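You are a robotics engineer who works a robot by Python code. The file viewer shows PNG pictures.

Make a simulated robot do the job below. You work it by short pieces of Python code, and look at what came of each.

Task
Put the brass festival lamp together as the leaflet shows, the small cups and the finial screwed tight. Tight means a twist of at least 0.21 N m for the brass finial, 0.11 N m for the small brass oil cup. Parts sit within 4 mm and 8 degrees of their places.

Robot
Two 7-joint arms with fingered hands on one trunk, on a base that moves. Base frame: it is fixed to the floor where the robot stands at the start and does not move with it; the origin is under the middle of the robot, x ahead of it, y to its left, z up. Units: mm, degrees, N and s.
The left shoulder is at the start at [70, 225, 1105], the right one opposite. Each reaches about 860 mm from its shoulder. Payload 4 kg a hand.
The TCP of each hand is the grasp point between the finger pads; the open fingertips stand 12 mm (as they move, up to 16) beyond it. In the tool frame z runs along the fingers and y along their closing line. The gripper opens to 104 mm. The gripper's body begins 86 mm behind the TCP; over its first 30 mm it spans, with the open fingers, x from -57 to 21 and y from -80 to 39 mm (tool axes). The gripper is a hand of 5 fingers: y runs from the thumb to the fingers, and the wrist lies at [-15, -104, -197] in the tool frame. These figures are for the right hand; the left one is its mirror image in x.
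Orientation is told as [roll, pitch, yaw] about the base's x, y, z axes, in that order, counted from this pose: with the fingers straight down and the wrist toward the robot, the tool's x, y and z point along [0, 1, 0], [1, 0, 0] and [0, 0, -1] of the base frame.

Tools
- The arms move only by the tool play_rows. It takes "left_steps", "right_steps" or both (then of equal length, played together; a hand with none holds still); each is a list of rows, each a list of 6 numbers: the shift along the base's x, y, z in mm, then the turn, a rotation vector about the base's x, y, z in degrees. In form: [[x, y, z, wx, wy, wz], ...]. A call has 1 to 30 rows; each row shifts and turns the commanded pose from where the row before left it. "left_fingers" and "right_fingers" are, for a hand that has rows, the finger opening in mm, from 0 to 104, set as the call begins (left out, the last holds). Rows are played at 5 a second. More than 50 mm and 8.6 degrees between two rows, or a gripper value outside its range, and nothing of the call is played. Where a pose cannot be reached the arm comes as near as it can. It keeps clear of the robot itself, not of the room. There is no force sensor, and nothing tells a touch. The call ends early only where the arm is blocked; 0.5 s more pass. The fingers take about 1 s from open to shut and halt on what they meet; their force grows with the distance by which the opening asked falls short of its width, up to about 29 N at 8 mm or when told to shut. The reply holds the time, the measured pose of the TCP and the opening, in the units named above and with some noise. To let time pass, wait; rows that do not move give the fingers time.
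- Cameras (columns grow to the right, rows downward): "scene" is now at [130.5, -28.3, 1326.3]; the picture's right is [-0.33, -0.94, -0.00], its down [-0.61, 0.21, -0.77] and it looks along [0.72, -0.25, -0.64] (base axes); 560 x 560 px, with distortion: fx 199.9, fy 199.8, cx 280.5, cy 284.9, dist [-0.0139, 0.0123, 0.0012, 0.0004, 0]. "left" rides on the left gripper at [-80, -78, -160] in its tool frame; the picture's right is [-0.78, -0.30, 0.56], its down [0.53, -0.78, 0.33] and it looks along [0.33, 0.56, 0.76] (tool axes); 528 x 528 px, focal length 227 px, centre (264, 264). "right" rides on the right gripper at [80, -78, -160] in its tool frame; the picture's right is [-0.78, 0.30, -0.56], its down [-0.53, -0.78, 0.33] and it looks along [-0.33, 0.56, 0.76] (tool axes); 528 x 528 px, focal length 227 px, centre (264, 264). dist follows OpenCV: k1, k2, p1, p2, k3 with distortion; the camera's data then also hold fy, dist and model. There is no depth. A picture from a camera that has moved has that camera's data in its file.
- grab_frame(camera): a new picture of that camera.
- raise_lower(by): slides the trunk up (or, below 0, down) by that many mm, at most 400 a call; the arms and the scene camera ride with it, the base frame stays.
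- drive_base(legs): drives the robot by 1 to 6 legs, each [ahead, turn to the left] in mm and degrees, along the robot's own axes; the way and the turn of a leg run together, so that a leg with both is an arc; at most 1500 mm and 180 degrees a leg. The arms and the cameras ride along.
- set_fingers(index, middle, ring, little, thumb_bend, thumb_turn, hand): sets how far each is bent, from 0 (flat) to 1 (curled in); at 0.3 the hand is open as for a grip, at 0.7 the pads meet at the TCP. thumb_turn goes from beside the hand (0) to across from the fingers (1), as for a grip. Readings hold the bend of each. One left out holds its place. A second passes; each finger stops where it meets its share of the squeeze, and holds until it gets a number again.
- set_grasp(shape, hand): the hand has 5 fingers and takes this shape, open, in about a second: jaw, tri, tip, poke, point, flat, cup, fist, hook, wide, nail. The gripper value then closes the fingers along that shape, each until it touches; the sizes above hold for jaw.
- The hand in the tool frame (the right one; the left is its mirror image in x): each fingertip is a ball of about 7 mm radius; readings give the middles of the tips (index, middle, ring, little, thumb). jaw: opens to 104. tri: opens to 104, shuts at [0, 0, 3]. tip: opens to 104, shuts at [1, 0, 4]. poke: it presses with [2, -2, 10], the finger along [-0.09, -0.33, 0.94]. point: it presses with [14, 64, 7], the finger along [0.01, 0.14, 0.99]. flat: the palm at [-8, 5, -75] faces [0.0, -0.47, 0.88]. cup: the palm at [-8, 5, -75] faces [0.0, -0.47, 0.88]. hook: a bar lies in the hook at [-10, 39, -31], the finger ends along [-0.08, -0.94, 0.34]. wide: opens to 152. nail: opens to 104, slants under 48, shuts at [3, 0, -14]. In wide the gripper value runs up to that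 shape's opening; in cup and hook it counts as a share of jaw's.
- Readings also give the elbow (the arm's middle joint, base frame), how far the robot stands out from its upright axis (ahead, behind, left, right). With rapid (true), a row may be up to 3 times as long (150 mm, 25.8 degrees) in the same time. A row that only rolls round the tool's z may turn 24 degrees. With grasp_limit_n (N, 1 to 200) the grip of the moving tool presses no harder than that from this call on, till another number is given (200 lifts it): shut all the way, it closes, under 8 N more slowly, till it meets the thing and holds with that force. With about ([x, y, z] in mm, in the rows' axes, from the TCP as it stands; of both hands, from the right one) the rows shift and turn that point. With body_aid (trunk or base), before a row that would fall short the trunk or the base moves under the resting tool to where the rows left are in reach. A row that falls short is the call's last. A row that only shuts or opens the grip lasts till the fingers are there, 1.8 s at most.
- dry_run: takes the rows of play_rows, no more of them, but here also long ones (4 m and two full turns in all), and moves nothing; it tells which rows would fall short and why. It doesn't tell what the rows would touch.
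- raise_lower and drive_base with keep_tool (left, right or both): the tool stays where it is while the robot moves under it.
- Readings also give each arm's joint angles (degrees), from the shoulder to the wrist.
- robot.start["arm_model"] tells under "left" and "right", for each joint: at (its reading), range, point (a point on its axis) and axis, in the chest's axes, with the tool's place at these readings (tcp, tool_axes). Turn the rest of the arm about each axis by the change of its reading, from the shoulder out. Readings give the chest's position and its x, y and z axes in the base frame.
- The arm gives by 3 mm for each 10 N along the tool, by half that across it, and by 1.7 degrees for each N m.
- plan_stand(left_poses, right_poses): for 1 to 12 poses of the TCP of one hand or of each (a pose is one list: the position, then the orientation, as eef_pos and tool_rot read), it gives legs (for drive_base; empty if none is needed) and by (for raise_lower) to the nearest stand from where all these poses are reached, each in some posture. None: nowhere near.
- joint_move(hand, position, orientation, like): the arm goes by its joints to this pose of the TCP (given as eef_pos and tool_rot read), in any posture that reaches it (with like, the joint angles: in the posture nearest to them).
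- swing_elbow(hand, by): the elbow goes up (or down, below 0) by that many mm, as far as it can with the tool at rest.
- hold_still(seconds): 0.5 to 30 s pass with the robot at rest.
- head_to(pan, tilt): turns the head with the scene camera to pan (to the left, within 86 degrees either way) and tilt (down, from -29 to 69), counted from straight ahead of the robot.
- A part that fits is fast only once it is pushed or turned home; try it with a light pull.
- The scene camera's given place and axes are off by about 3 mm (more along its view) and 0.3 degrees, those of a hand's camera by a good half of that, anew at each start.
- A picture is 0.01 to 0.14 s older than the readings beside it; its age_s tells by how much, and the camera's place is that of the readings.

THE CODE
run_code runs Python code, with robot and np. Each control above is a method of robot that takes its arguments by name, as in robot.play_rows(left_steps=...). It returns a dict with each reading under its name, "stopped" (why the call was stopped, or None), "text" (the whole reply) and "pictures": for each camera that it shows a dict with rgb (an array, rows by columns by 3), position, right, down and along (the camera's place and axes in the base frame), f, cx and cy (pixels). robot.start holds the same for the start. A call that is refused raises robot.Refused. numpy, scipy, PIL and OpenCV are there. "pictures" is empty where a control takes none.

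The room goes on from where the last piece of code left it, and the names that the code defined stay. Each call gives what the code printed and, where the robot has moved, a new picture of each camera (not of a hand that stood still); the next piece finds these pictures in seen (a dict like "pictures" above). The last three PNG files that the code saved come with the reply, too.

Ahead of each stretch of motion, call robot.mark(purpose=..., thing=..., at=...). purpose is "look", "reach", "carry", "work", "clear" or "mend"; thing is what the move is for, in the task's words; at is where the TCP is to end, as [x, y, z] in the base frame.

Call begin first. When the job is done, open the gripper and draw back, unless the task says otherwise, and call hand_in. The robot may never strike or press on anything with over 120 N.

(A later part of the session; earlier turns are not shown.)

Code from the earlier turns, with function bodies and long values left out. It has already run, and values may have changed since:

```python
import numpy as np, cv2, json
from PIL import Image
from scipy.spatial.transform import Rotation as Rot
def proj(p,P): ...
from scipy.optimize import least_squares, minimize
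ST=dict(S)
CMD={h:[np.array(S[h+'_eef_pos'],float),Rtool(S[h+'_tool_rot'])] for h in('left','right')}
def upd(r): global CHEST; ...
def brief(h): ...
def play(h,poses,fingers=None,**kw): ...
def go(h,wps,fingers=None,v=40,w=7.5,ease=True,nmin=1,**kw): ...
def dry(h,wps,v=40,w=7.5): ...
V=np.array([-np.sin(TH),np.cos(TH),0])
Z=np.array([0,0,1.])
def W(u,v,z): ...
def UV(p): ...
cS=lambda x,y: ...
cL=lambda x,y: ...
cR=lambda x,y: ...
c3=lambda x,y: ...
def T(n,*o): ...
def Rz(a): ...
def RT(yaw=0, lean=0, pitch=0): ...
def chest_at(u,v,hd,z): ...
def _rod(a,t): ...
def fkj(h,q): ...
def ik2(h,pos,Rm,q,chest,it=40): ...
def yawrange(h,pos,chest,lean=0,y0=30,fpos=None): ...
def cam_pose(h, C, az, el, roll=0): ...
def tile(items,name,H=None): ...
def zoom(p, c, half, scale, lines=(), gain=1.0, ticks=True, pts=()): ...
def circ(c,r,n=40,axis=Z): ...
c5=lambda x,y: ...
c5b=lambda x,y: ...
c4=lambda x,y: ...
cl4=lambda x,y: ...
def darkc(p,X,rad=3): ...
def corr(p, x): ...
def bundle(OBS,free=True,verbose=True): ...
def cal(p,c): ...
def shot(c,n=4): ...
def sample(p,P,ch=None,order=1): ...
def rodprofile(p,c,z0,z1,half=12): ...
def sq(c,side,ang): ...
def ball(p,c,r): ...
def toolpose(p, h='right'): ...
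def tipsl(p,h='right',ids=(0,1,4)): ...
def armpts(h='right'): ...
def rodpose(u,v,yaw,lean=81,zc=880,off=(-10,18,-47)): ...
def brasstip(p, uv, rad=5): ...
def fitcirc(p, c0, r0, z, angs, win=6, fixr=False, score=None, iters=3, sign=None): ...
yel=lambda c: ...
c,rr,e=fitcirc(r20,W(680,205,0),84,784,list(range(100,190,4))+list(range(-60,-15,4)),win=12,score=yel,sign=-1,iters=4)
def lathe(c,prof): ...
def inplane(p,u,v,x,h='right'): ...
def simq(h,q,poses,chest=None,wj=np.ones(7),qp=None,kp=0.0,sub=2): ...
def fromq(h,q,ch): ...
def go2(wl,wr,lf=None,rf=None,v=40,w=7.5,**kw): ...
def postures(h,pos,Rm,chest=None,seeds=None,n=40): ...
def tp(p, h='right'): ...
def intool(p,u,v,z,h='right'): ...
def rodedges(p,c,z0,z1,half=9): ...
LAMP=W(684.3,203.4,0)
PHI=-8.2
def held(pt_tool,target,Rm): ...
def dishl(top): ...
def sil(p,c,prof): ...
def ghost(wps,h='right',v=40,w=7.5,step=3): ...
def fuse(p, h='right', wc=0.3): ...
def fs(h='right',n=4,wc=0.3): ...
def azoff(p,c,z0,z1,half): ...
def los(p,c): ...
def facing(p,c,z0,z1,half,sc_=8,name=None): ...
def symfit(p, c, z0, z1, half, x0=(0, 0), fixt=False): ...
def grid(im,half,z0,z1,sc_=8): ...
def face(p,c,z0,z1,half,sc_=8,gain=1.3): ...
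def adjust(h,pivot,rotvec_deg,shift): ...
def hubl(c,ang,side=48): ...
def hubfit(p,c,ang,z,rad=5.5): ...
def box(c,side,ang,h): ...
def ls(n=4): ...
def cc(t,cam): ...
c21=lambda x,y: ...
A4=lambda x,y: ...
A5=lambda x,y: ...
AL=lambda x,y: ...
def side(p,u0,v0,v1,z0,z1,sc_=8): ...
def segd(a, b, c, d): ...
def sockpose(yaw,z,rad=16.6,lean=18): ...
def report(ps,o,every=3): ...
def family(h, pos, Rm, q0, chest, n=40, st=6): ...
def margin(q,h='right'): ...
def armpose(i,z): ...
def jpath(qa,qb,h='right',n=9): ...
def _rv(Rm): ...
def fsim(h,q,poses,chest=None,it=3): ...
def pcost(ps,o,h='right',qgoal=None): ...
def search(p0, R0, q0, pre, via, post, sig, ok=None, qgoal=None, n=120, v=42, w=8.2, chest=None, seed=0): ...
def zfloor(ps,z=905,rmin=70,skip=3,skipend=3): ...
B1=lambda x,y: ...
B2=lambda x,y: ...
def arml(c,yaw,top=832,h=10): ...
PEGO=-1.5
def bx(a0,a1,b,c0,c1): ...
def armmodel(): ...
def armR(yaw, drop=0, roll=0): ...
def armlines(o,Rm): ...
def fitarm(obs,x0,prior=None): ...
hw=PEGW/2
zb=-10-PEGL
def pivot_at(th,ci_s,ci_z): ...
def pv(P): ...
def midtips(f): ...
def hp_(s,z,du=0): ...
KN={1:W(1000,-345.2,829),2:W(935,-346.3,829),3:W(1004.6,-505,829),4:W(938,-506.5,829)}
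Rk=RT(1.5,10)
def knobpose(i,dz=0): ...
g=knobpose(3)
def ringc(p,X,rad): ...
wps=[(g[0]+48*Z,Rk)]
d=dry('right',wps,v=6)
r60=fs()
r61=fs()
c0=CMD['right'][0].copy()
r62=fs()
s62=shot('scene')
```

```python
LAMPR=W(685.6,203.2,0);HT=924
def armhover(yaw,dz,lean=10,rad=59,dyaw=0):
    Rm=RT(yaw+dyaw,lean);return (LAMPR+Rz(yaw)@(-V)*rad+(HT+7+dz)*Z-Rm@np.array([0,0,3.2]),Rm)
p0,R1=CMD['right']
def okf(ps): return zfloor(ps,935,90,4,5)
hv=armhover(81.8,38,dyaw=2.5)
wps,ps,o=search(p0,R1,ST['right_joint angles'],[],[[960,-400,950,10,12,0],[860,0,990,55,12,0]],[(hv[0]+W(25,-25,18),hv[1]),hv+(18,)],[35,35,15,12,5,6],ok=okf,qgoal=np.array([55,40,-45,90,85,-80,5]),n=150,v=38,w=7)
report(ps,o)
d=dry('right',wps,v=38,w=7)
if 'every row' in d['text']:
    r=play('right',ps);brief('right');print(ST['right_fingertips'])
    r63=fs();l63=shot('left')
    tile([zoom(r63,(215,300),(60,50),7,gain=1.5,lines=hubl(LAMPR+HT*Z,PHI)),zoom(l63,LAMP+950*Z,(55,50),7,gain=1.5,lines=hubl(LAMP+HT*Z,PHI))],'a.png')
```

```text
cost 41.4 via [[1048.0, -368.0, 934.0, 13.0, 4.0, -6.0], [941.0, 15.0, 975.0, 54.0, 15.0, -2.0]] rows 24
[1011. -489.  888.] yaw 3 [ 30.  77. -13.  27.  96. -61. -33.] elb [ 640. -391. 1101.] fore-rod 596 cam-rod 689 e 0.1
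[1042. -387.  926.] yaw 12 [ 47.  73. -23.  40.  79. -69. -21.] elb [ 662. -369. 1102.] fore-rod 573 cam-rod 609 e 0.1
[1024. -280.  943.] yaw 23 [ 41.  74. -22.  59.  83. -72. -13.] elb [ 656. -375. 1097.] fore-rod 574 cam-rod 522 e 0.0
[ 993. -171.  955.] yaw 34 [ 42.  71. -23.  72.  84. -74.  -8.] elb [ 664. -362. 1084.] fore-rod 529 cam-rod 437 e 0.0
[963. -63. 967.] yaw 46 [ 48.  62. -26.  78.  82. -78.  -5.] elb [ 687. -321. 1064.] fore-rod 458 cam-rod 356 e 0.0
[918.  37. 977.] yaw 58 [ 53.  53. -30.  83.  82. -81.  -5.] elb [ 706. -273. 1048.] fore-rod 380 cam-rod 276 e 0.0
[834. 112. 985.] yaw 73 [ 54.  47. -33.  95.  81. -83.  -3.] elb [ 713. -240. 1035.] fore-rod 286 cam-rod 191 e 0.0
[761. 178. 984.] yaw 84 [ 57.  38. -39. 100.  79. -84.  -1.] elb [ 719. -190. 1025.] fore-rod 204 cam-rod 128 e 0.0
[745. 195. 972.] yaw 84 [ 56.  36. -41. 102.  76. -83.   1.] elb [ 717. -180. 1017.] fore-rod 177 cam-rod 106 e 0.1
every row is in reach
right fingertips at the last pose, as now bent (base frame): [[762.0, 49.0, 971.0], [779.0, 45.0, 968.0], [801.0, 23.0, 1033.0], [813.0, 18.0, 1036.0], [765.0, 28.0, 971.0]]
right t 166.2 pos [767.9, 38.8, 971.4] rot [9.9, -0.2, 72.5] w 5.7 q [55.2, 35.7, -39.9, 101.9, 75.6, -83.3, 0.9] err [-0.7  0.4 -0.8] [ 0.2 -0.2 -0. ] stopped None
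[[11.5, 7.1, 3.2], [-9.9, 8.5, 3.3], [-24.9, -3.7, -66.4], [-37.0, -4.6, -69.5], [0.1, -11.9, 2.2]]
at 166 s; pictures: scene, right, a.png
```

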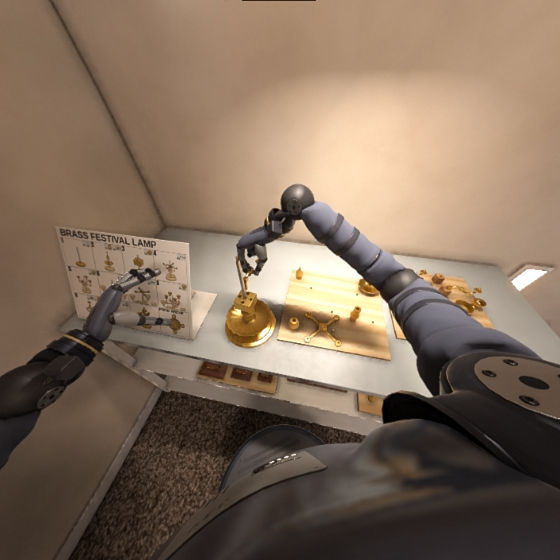

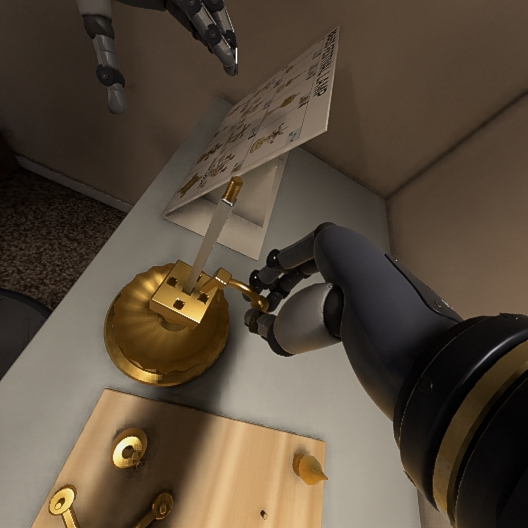

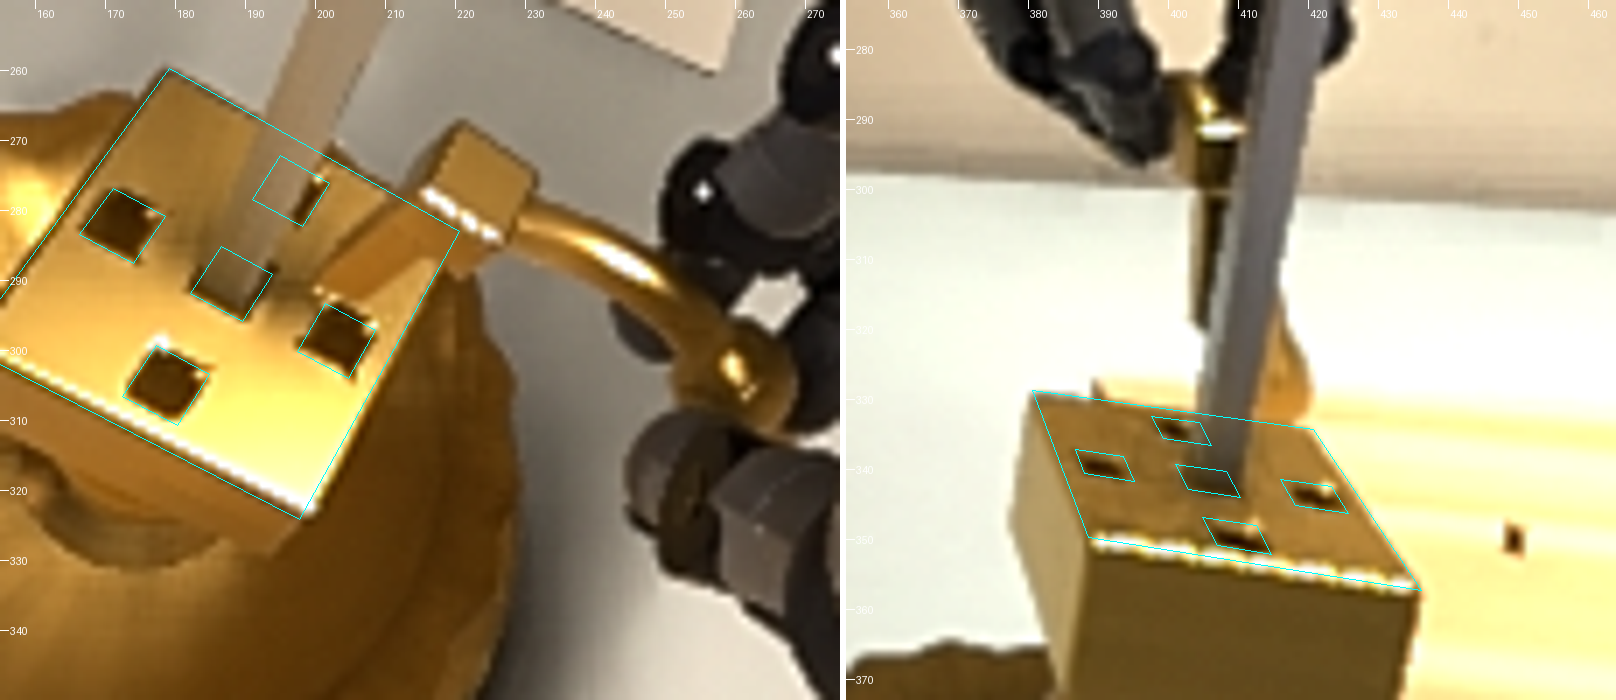

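```python
def shifted(p,d): q=dict(p);q['position']=p['position']+d;return q
L63=shifted(l63,LAMPR-LAMP)
obs=[(r63,(-5.5,5.5,0),221,267.3,.5),(r63,(5.5,5.5,0),231.9,274.3,.5),(r63,(5.5,-5.5,0),226.2,284.6,.6),(r63,(-5.5,-5.5,0),214.6,277.1,.6),
(r63,(PEGO-hw,-hw,zb),199.9,290.4,.5),(r63,(PEGO+hw,-hw,zb),205,293.6,.5),(r63,(40.8,0,-3),260,303.1,.5),
(L63,(-5.5,5.5,0),404.1,291.2,.7),(L63,(-5.5,5.5,-10),403.9,300.4,.7),(L63,(PEGO-hw,hw,zb),405,320.9,.6),(L63,(PEGO+hw,hw,zb),402.9,318.9,.6)]
x,res=fitarm(obs,np.r_[LAMPR+W(18,-3,975),82,5,0]);print(UV(x[:3]),x[3:],res.round(1))
Rm=armR(*x[3:]);SK=lambda yaw:LAMPR+Rz(yaw)@(-V)*16.6+HT*Z
print('tip',UV(x[:3]+Rm@[PEGO,0,zb]),'socket',UV(SK(81.8)),'knob in tool',r63['tool'][1].T@(x[:3]+Rm@[40.8,0,-3]-r63['tool'][0]))
tile([zoom(r63,(225,295),(45,38),9,gain=1.5,lines=armlines(x[:3],Rm)),zoom(L63,(405,310),(25,35),10,gain=1.8,lines=armlines(x[:3],Rm))],'a.png')
```

```text
[705.6 202.9 982.3] [83.  11.  -5.8] [-1.3 -0.5 -0.9  0.6  0.5  1.   0.5  0.8 -1.8 -1.2  0.7  0.3  1.   0.2 -1.9  2.2 -1.4  0.4  0.  -2.3  0.6 -1.5]
tip [697.3 200.4 949.3] socket [702.  200.8 924. ] knob in tool [-0.4  2.7 -0.1]
at 166 s; pictures: a.png
```

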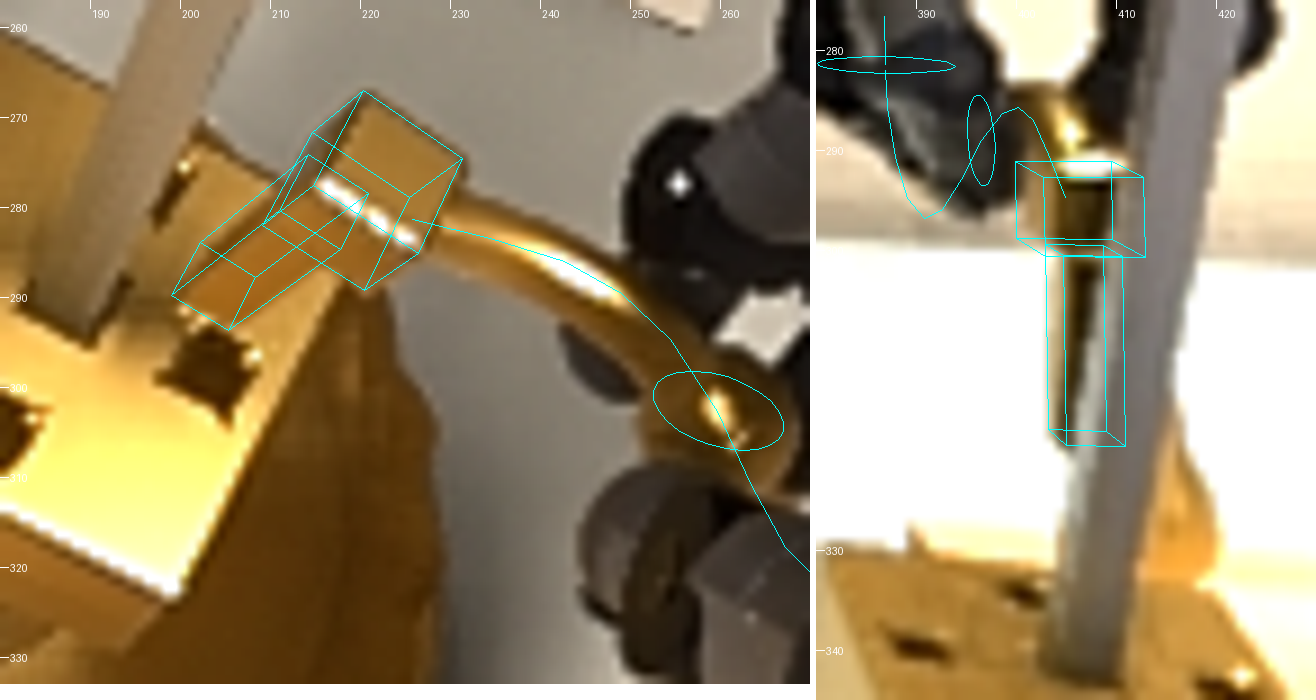

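```python
def f_(y):
    po,pl,ka,kc,hh=y[6:];zb_=-10-pl;Rm=armR(*y[3:6])
    M=[(-hh,hh,0),(hh,hh,0),(hh,-hh,0),(-hh,-hh,0),(po-hw,-hw,zb_),(po+hw,-hw,zb_),(ka,0,kc),(-hh,hh,0),(-hh,hh,-10),(po-hw,hw,zb_),(po+hw,hw,zb_)]
    res=[(proj(o_[0],y[:3]+Rm@np.array(m,float))-o_[2:4])/o_[4] for o_,m in zip(obs,M)]
    res+=[(proj(r63,y[:3]+Rm@np.array([hh,-hh,-10]))-[220.6,290])/.6,(proj(r63,y[:3]+Rm@np.array([po+hw,-hw,-10]))-[216.8,286])/1.0]
    return np.r_[np.concatenate(res),(y[6:]-[-0.7,24,41,-4,5.5])/[1,2,1.5,2,0.5]]
o_=least_squares(f_,np.r_[x,-1,24,41,-3,5.5]);y=o_.x;print(UV(y[:3]),y[3:].round(2).tolist(),o_.fun.round(1))
print(np.sqrt(np.diag(np.linalg.inv(o_.jac.T@o_.jac))).round(2).tolist())
Rm=armR(*y[3:6]);print('tip',UV(y[:3]+Rm@[y[6],0,-10-y[7]]),'knob in tool',r63['tool'][1].T@(y[:3]+Rm@[y[8],0,y[9]]-r63['tool'][0]))
```

```text
[705.5 202.2 983.5] [82.65, 10.04, -4.15, -1.31, 26.3, 40.07, -3.74, 5.41] [-1.1 -0.4 -0.7  0.5  0.3  1.   0.3  0.9 -1.7 -0.3  0.7  1.1  0.1  0.2 -0.8  0.9 -0.7 -1.  -0.7 -1.1 -0.1 -0.4  0.1 -1.5  1.4 -1.2 -0.6  1.2 -0.6  0.1 -0.2]
[0.24, 0.29, 0.53, 1.19, 1.29, 0.78, 0.65, 0.68, 0.81, 1.28, 0.14]
tip [697.6 200.6 948.1] knob in tool [ 0.6  1.9 -1.3]
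at 166 s; pictures: none, as the robot has not moved
```

```python
PEGO,PEGL=-1.3,26;zb=-36;KA,KC=40.2,-3.7
def align(xo,Ra_,yaw,gap,h='right'):
    tip=xo+Ra_@np.array([PEGO,0,zb]);Rr=armR(yaw)@Ra_.T
    return adjust(h,tip,np.degrees(Rot.from_matrix(Rr).as_rotvec()),SK(yaw)+gap*Z-tip)
t=align(y[:3],Rm,81.8,5)
r=go('right',[t],v=9,w=4);print(ST['right_fingertips'])
r64=fs();l64=shifted(shot('left'),LAMPR-LAMP)
og=SK(81.8)+(5-zb)*Z-armR(81.8)@np.array([PEGO,0,0]);ml=armlines(og,armR(81.8))[:12]
tile([zoom(r64,SK(81.8)+15*Z,(36,34),11,gain=1.5,lines=ml+[(sq(SK(81.8),8,PHI),1)]),zoom(l64,SK(81.8)+20*Z,(25,34),11,gain=1.8,lines=ml+[(sq(SK(81.8),8,PHI),1)])],'a.png')
```

```text
right t 167.7 pos [767.3, 36.0, 959.6] rot [0.1, -4.0, 71.4] w 5.7 q [51.7, 38.5, -41.2, 110.6, 65.7, -78.1, 2.5] err [-0.1 -0.5 -1. ] [ 0.2  0.2 -0.2] stopped None
[[8.6, 8.2, 4.1], [-11.0, 6.4, 3.5], [-24.9, -3.7, -66.4], [-37.0, -4.6, -69.5], [0.8, -10.4, 2.0]]
at 168 s; pictures: scene, right, a.png
```

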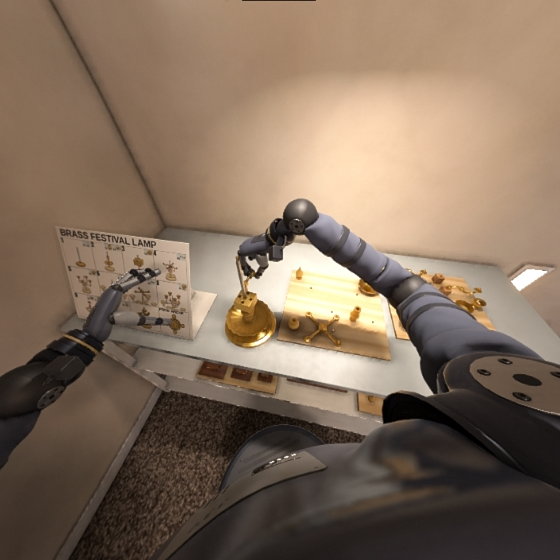

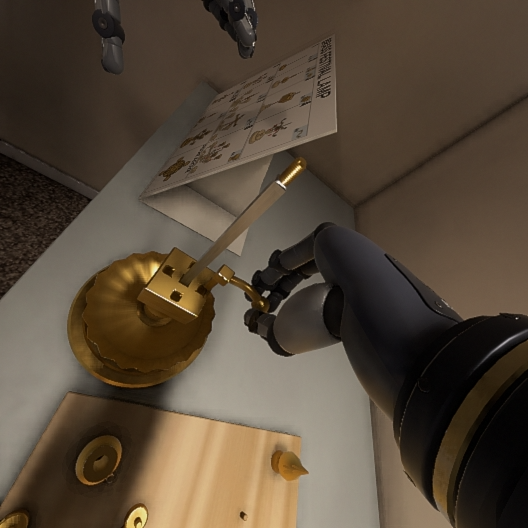

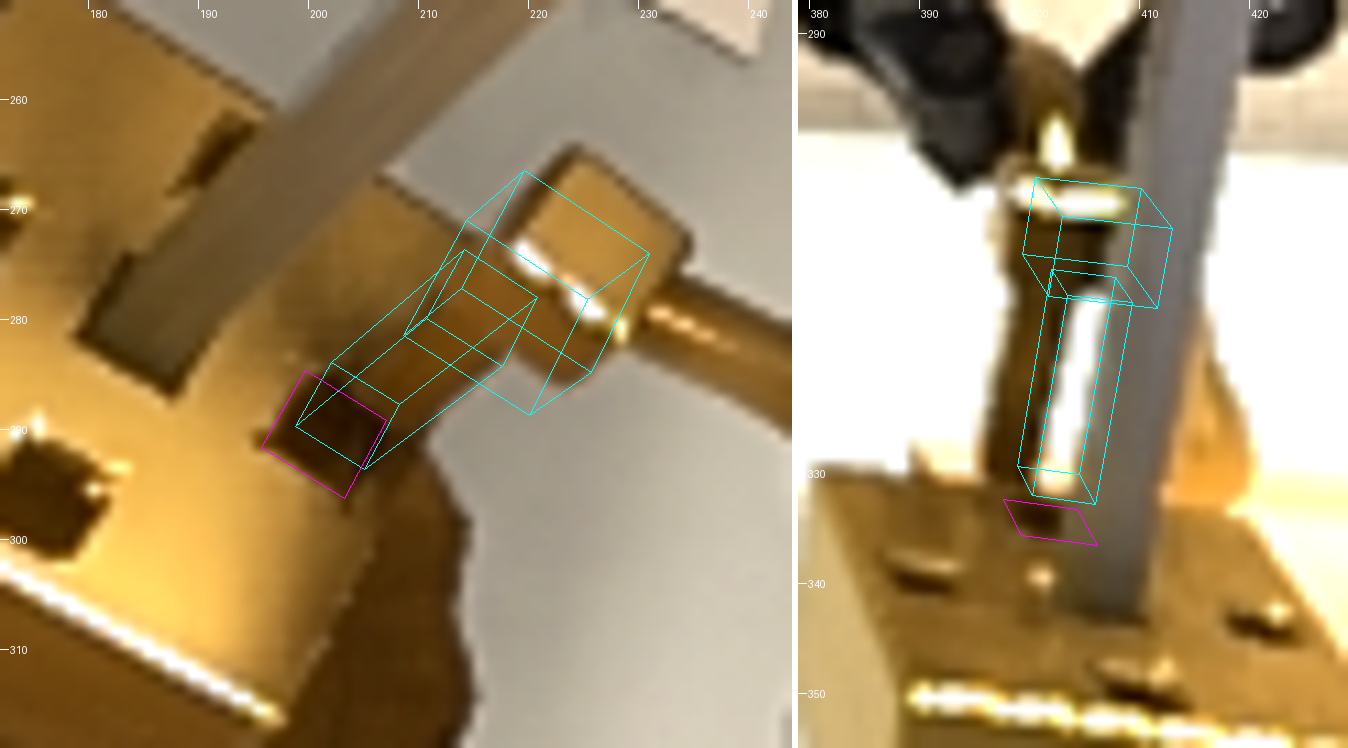

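```python
hh=5.45
obs=[(r64,(-hh,hh,0),224.5,264.3,.5),(r64,(hh,hh,0),235,272.6,.5),(r64,(hh,-hh,0),228.7,282,.6),(r64,(-hh,-hh,0),218,273.2,.6),(r64,(hh,-hh,-10),224,286.4,.6),(r64,(PEGO+hw,-hw,zb),206.8,292.5,1.2),
(l64,(PEGO+hw,hw,zb),395.5,329.7,.6),(l64,(PEGO-hw,-hw,zb),404.3,332.2,.6),(l64,(hh,hh,0),397.6,301.3,.7),(l64,(-hh,-hh,0),409.7,305.6,.7),(r64,(KA,0,KC),262,303.5,1.5)]
x,res=fitarm(obs,np.r_[og,82,0,0]);Rm=armR(*x[3:]);print(x[3:],res.round(1),'tip-socket',UV(x[:3]+Rm@[PEGO,0,zb]-SK(81.8)))
t=align(x[:3],Rm,81.8,3.5)
r=go('right',[t],v=3,w=3,fingers=0,grasp_limit_n=12);print(ST['right_fingertips'])
def pegview(yaw,gap,name='a.png'):
    global rr,ll
    rr=fs();ll=shifted(shot('left'),LAMPR-LAMP)
    og=SK(yaw)+(gap-zb)*Z-armR(yaw)@np.array([PEGO,0,0]);ml=armlines(og,armR(yaw))[:12]
    tile([zoom(rr,SK(yaw)+15*Z,(32,30),12,gain=1.7,lines=ml+[(sq(SK(yaw),8,PHI),1)]),zoom(ll,SK(yaw)+20*Z,(22,30),12,gain=1.5,lines=ml+[(sq(SK(yaw),8,PHI),1)])],name)
    return og
og=pegview(81.8,3.5)
```

```text
[77.7  1.8 -1.9] [-0.2 -0.2 -0.4 -0.3  0.9  0.4  0.6  1.  -1.5 -0.2  0.2 -0.8  2.1 -1.9 -1.3 -0.8 -0.3  1.  -1.1  0.8 -0.7 -0.2] tip-socket [1.1 2.5 5.6]
right t 168.5 pos [765.6, 36.7, 960.8] rot [-2.1, -5.5, 76.1] w 5.1 q [50.9, 39.4, -40.8, 111.2, 67.3, -76.0, -2.8] err [-0.2  0.3  1.1] [-0.   0.1  0.2] stopped None
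[[9.5, 6.6, 3.6], [-9.2, 8.6, 3.0], [-24.9, -3.7, -66.4], [-37.0, -4.6, -69.5], [0.0, -11.3, 3.2]]
at 168 s; pictures: scene, right, a.png
```

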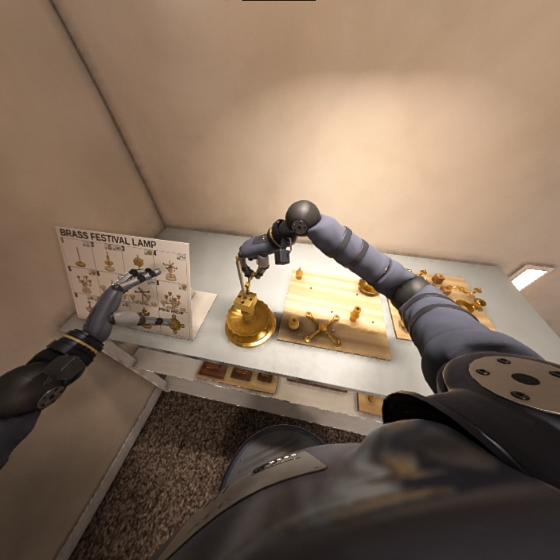

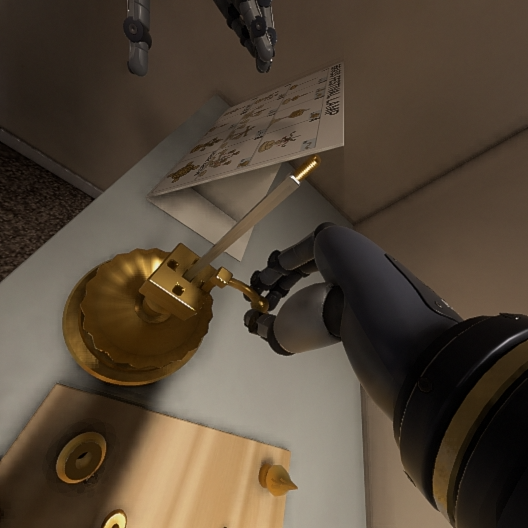

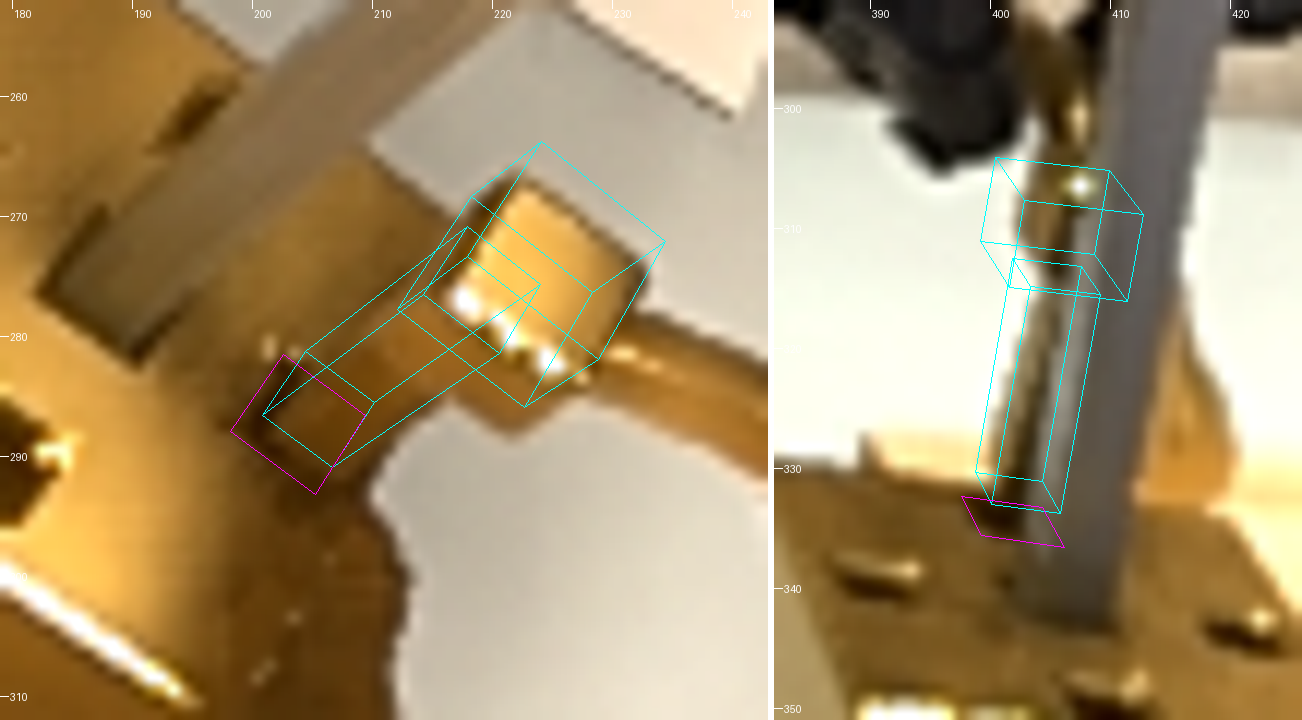

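```python
og=pegview(81.8,3.5)
print(og, SK(81.8), PEGO, hw, zb, KA, KC, hh)
Image.fromarray(rr['rgb']).resize((1056,1056),Image.BICUBIC).save('b.png')
Image.fromarray(ll['rgb']).resize((1056,1056),Image.BICUBIC).save('c.png')
```

```text
[729.5  52.6 963.5] [728.3  53.  924. ] -1.3 3.3 -36 40.2 -3.7 5.45
at 168 s; pictures: a.png, b.png, c.png
```

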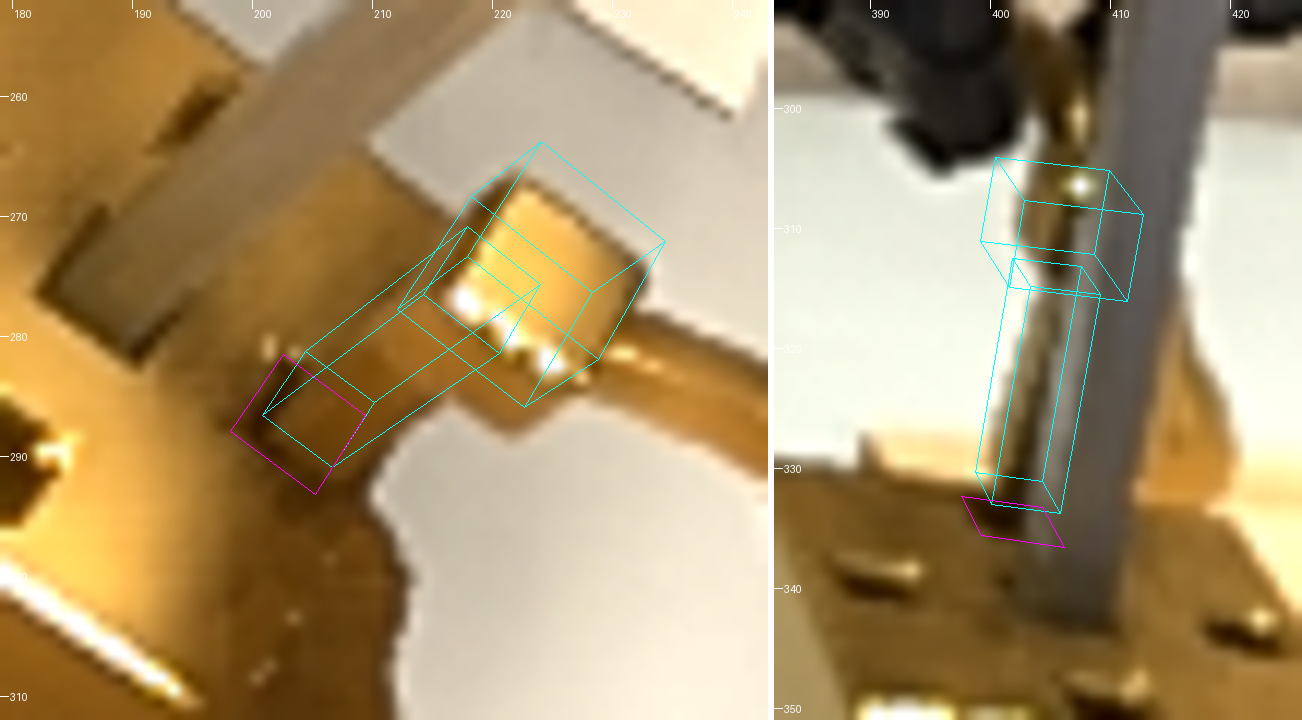

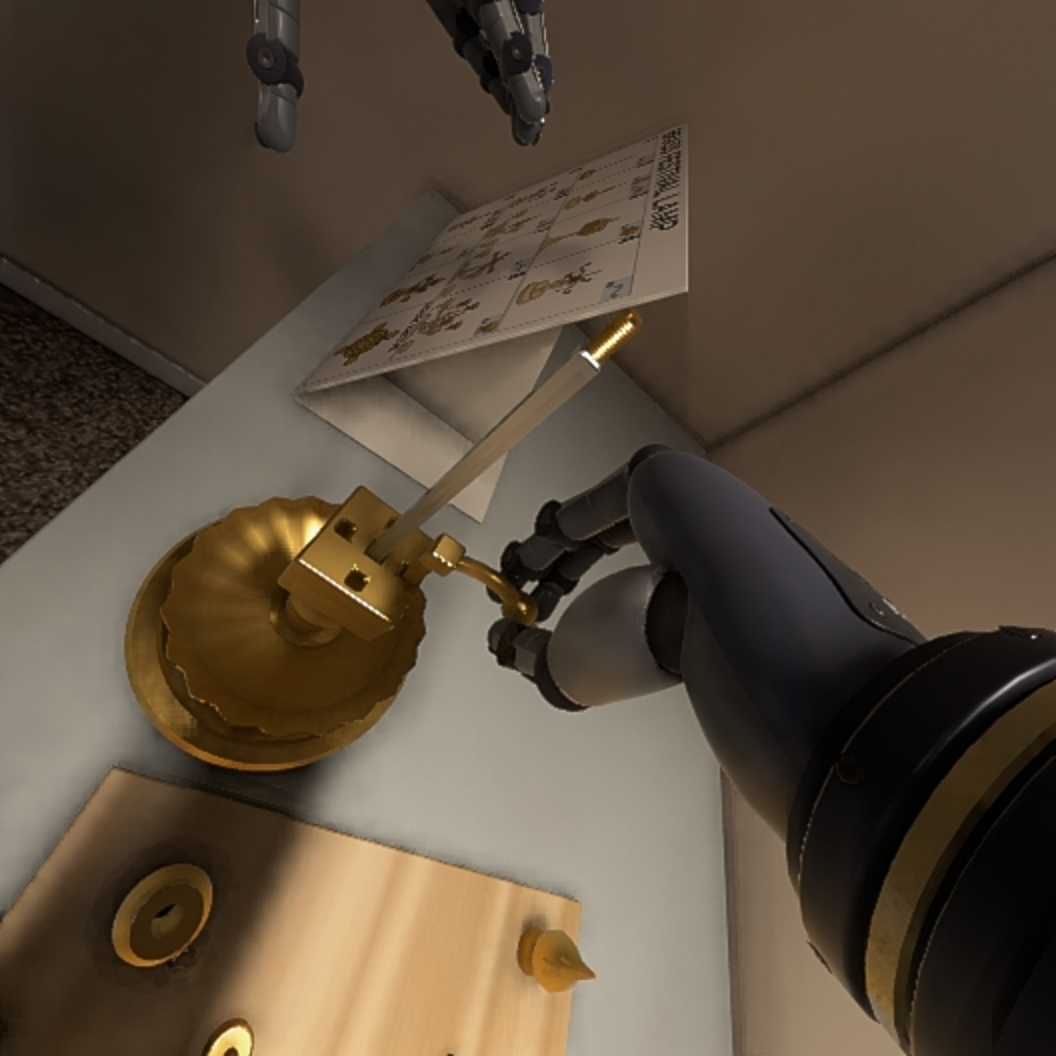

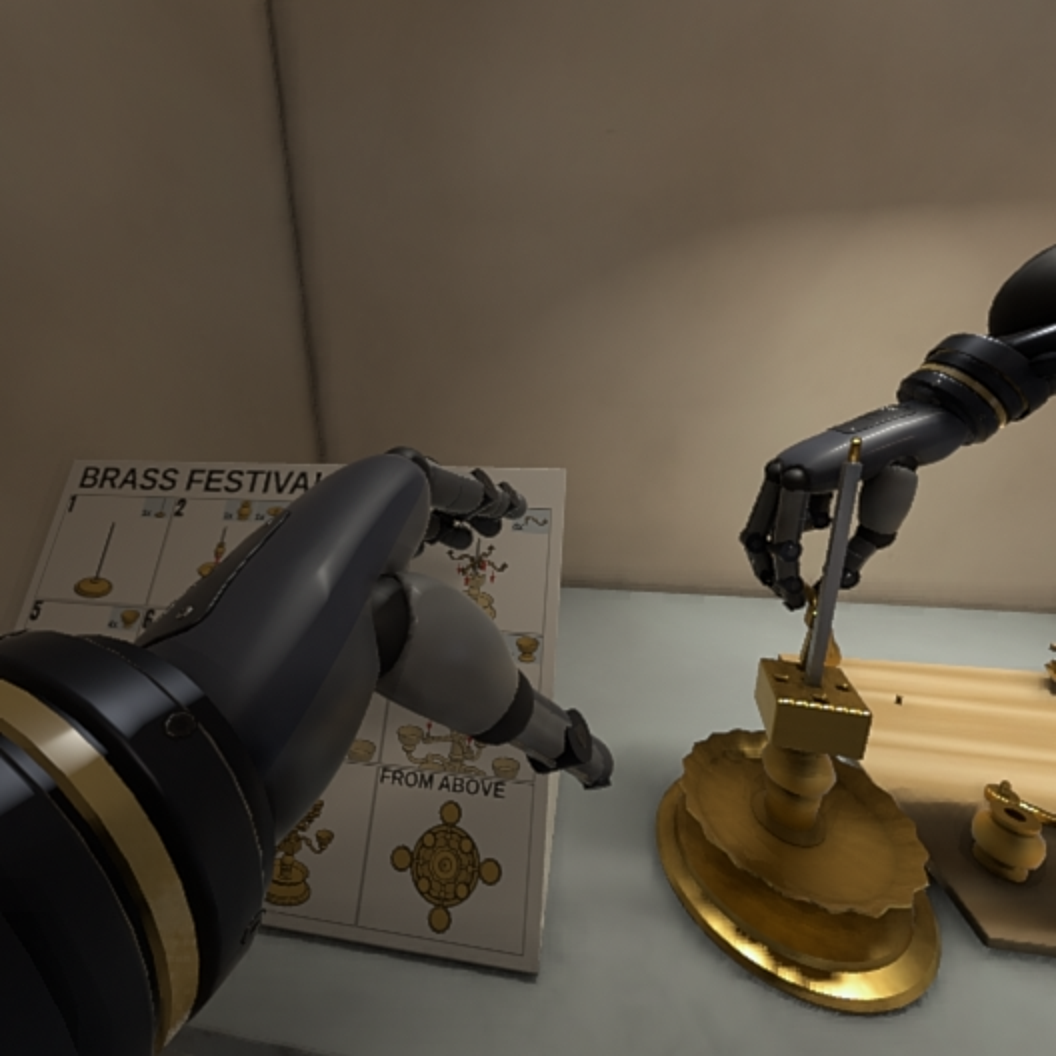

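```python
Ra=armR(81.8);a_,b_=Ra[:,0],Ra[:,1]
print(a_,b_,V)
tip=SK(81.8)+2.5*Z-1.2*b_
P1=adjust('right',tip,-1.2*a_,1.2*b_)
P2=(P1[0]-9*Z,P1[1])
robot.mark(purpose='carry',thing='S-arm',at=(P2[0]-20*Z).round().tolist())
go('right',[(P1[0],P1[1],1.0),(P2[0],P2[1],2.5)],ease=False)
og=pegview(81.8,-6)
```

```text
[ 0.9 -0.3  0. ] [0.3 0.9 0. ] [0.2 1.  0. ]
right t 170.0 pos [766.3, 38.8, 952.3] rot [-2.2, -4.5, 76.0] w 6.1 q [50.8, 38.7, -41.8, 110.6, 66.2, -76.2, -2.7] err [-0.1  0.7  1.5] [ 0.1 -0.2  0.1] stopped None
at 170 s; pictures: scene, right, a.png
```

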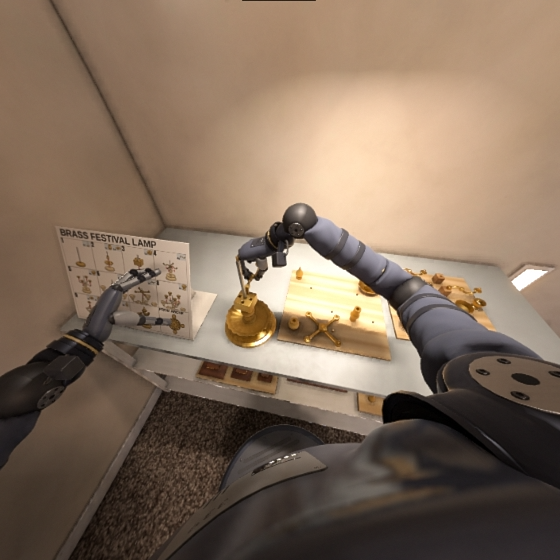

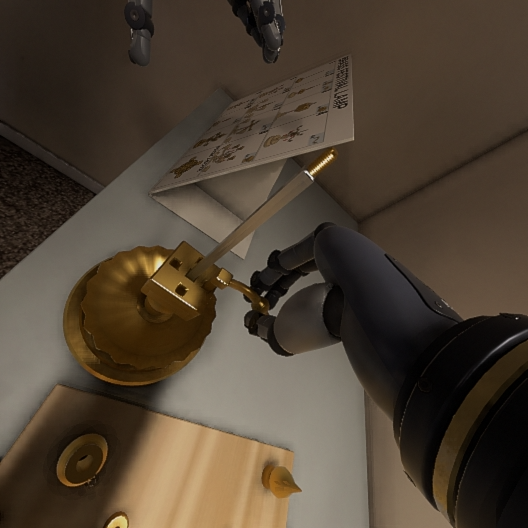

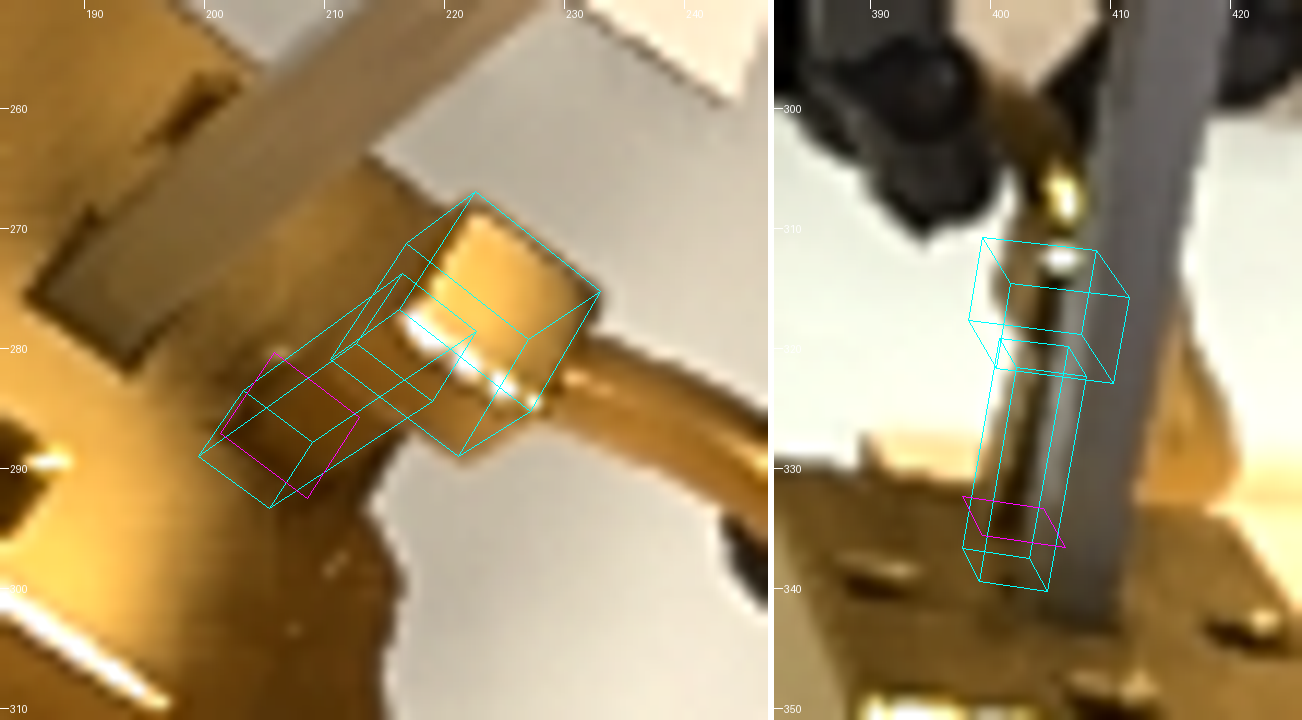

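```python
p,Rm=CMD['right']
robot.mark(purpose='work',thing='S-arm',at=(p-23*Z).round().tolist())
go('right',[(p-23*Z,Rm,4)],ease=False)
og=pegview(81.8,-26)
```

```text
right t 171.7 pos [766.2, 37.8, 929.3] rot [-2.2, -4.5, 76.1] w 1.9 q [48.1, 39.1, -42.6, 110.2, 64.5, -73.5, -4.0] err [-0.2 -0.3  1.5] [ 0.1 -0.2  0.2] stopped None
at 172 s; pictures: scene, right, a.png
```

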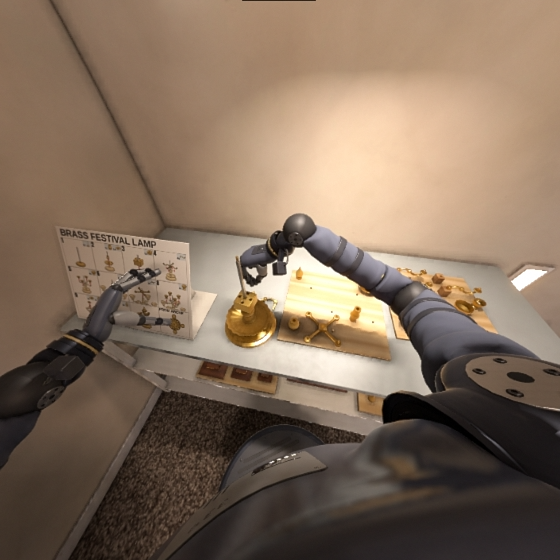

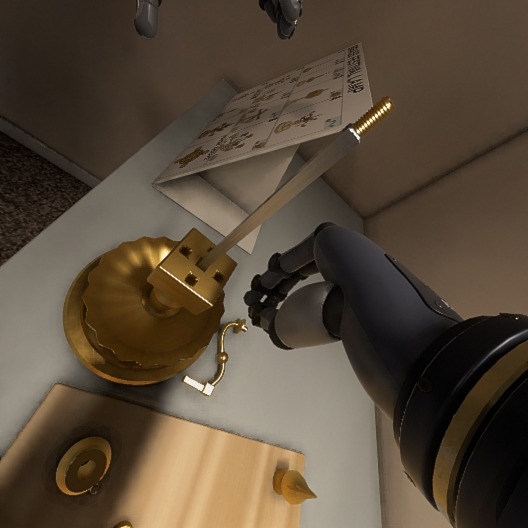

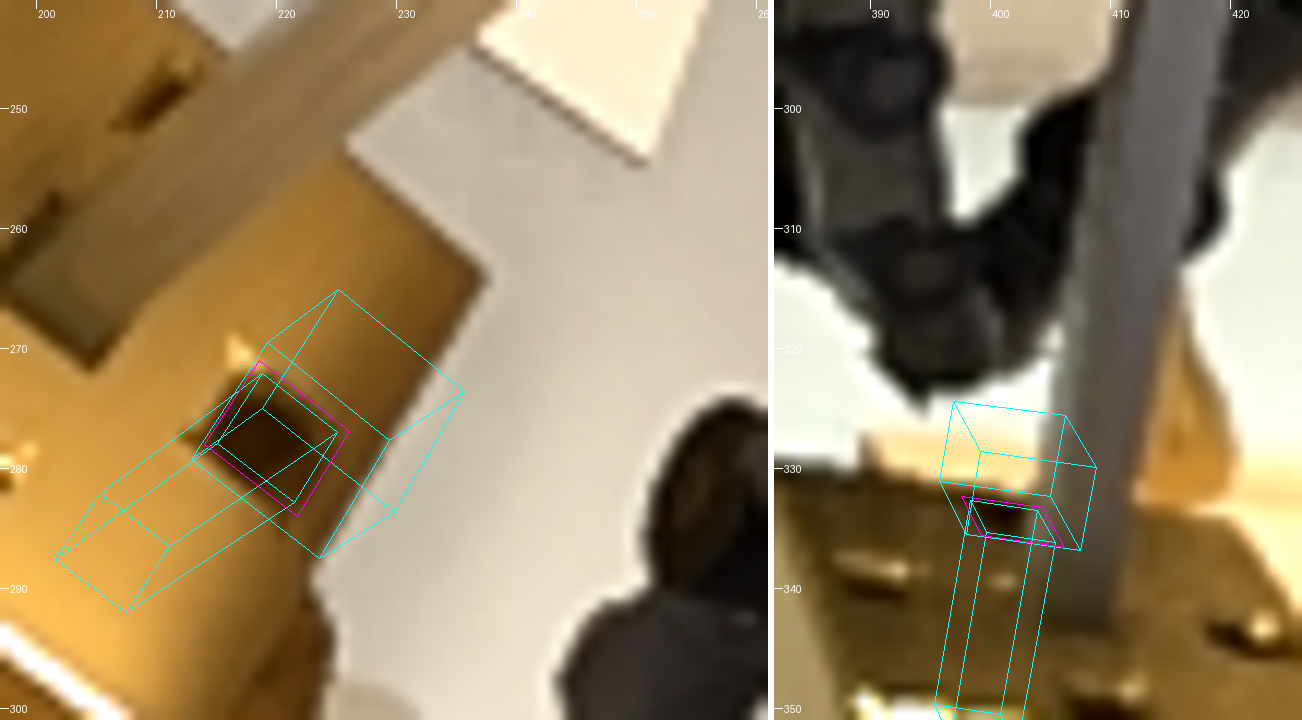

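```python
rr=fs();sc=shot('scene')
zoom(rr,(215,355),(60,60),8,gain=1.4).save('a.png')
Image.fromarray(rr['rgb']).resize((1056,1056),Image.BICUBIC).save('b.png')
tile([zoom(sc,(262,300),(40,40),9,gain=1.2),zoom(ll,(410,370),(60,60),6,gain=1.4)],'c.png')
print(ST.keys() if isinstance(ST,dict) else ST)
```

```text
dict_keys(['stopped', 'text', 't', 'left_eef_pos', 'left_tool_rot', 'left_width', 'left_shape', 'left_bend', 'left_fingertips', 'left_joint angles', 'left_elbow', 'right_eef_pos', 'right_tool_rot', 'right_width', 'right_shape', 'right_bend', 'right_fingertips', 'right_joint angles', 'right_elbow', 'trunk travel left (down, up)', 'robot x, y, heading', 'stands out', 'chest position', 'chest axes', 'head pan, tilt', 'pictures', 'arm_model', "left joints allow a turn about the tool's z of", "right joints allow a turn about the tool's z of", 'right hand out of reach, approached as far as the arm can'])
at 172 s; pictures: a.png, b.png, c.png
```

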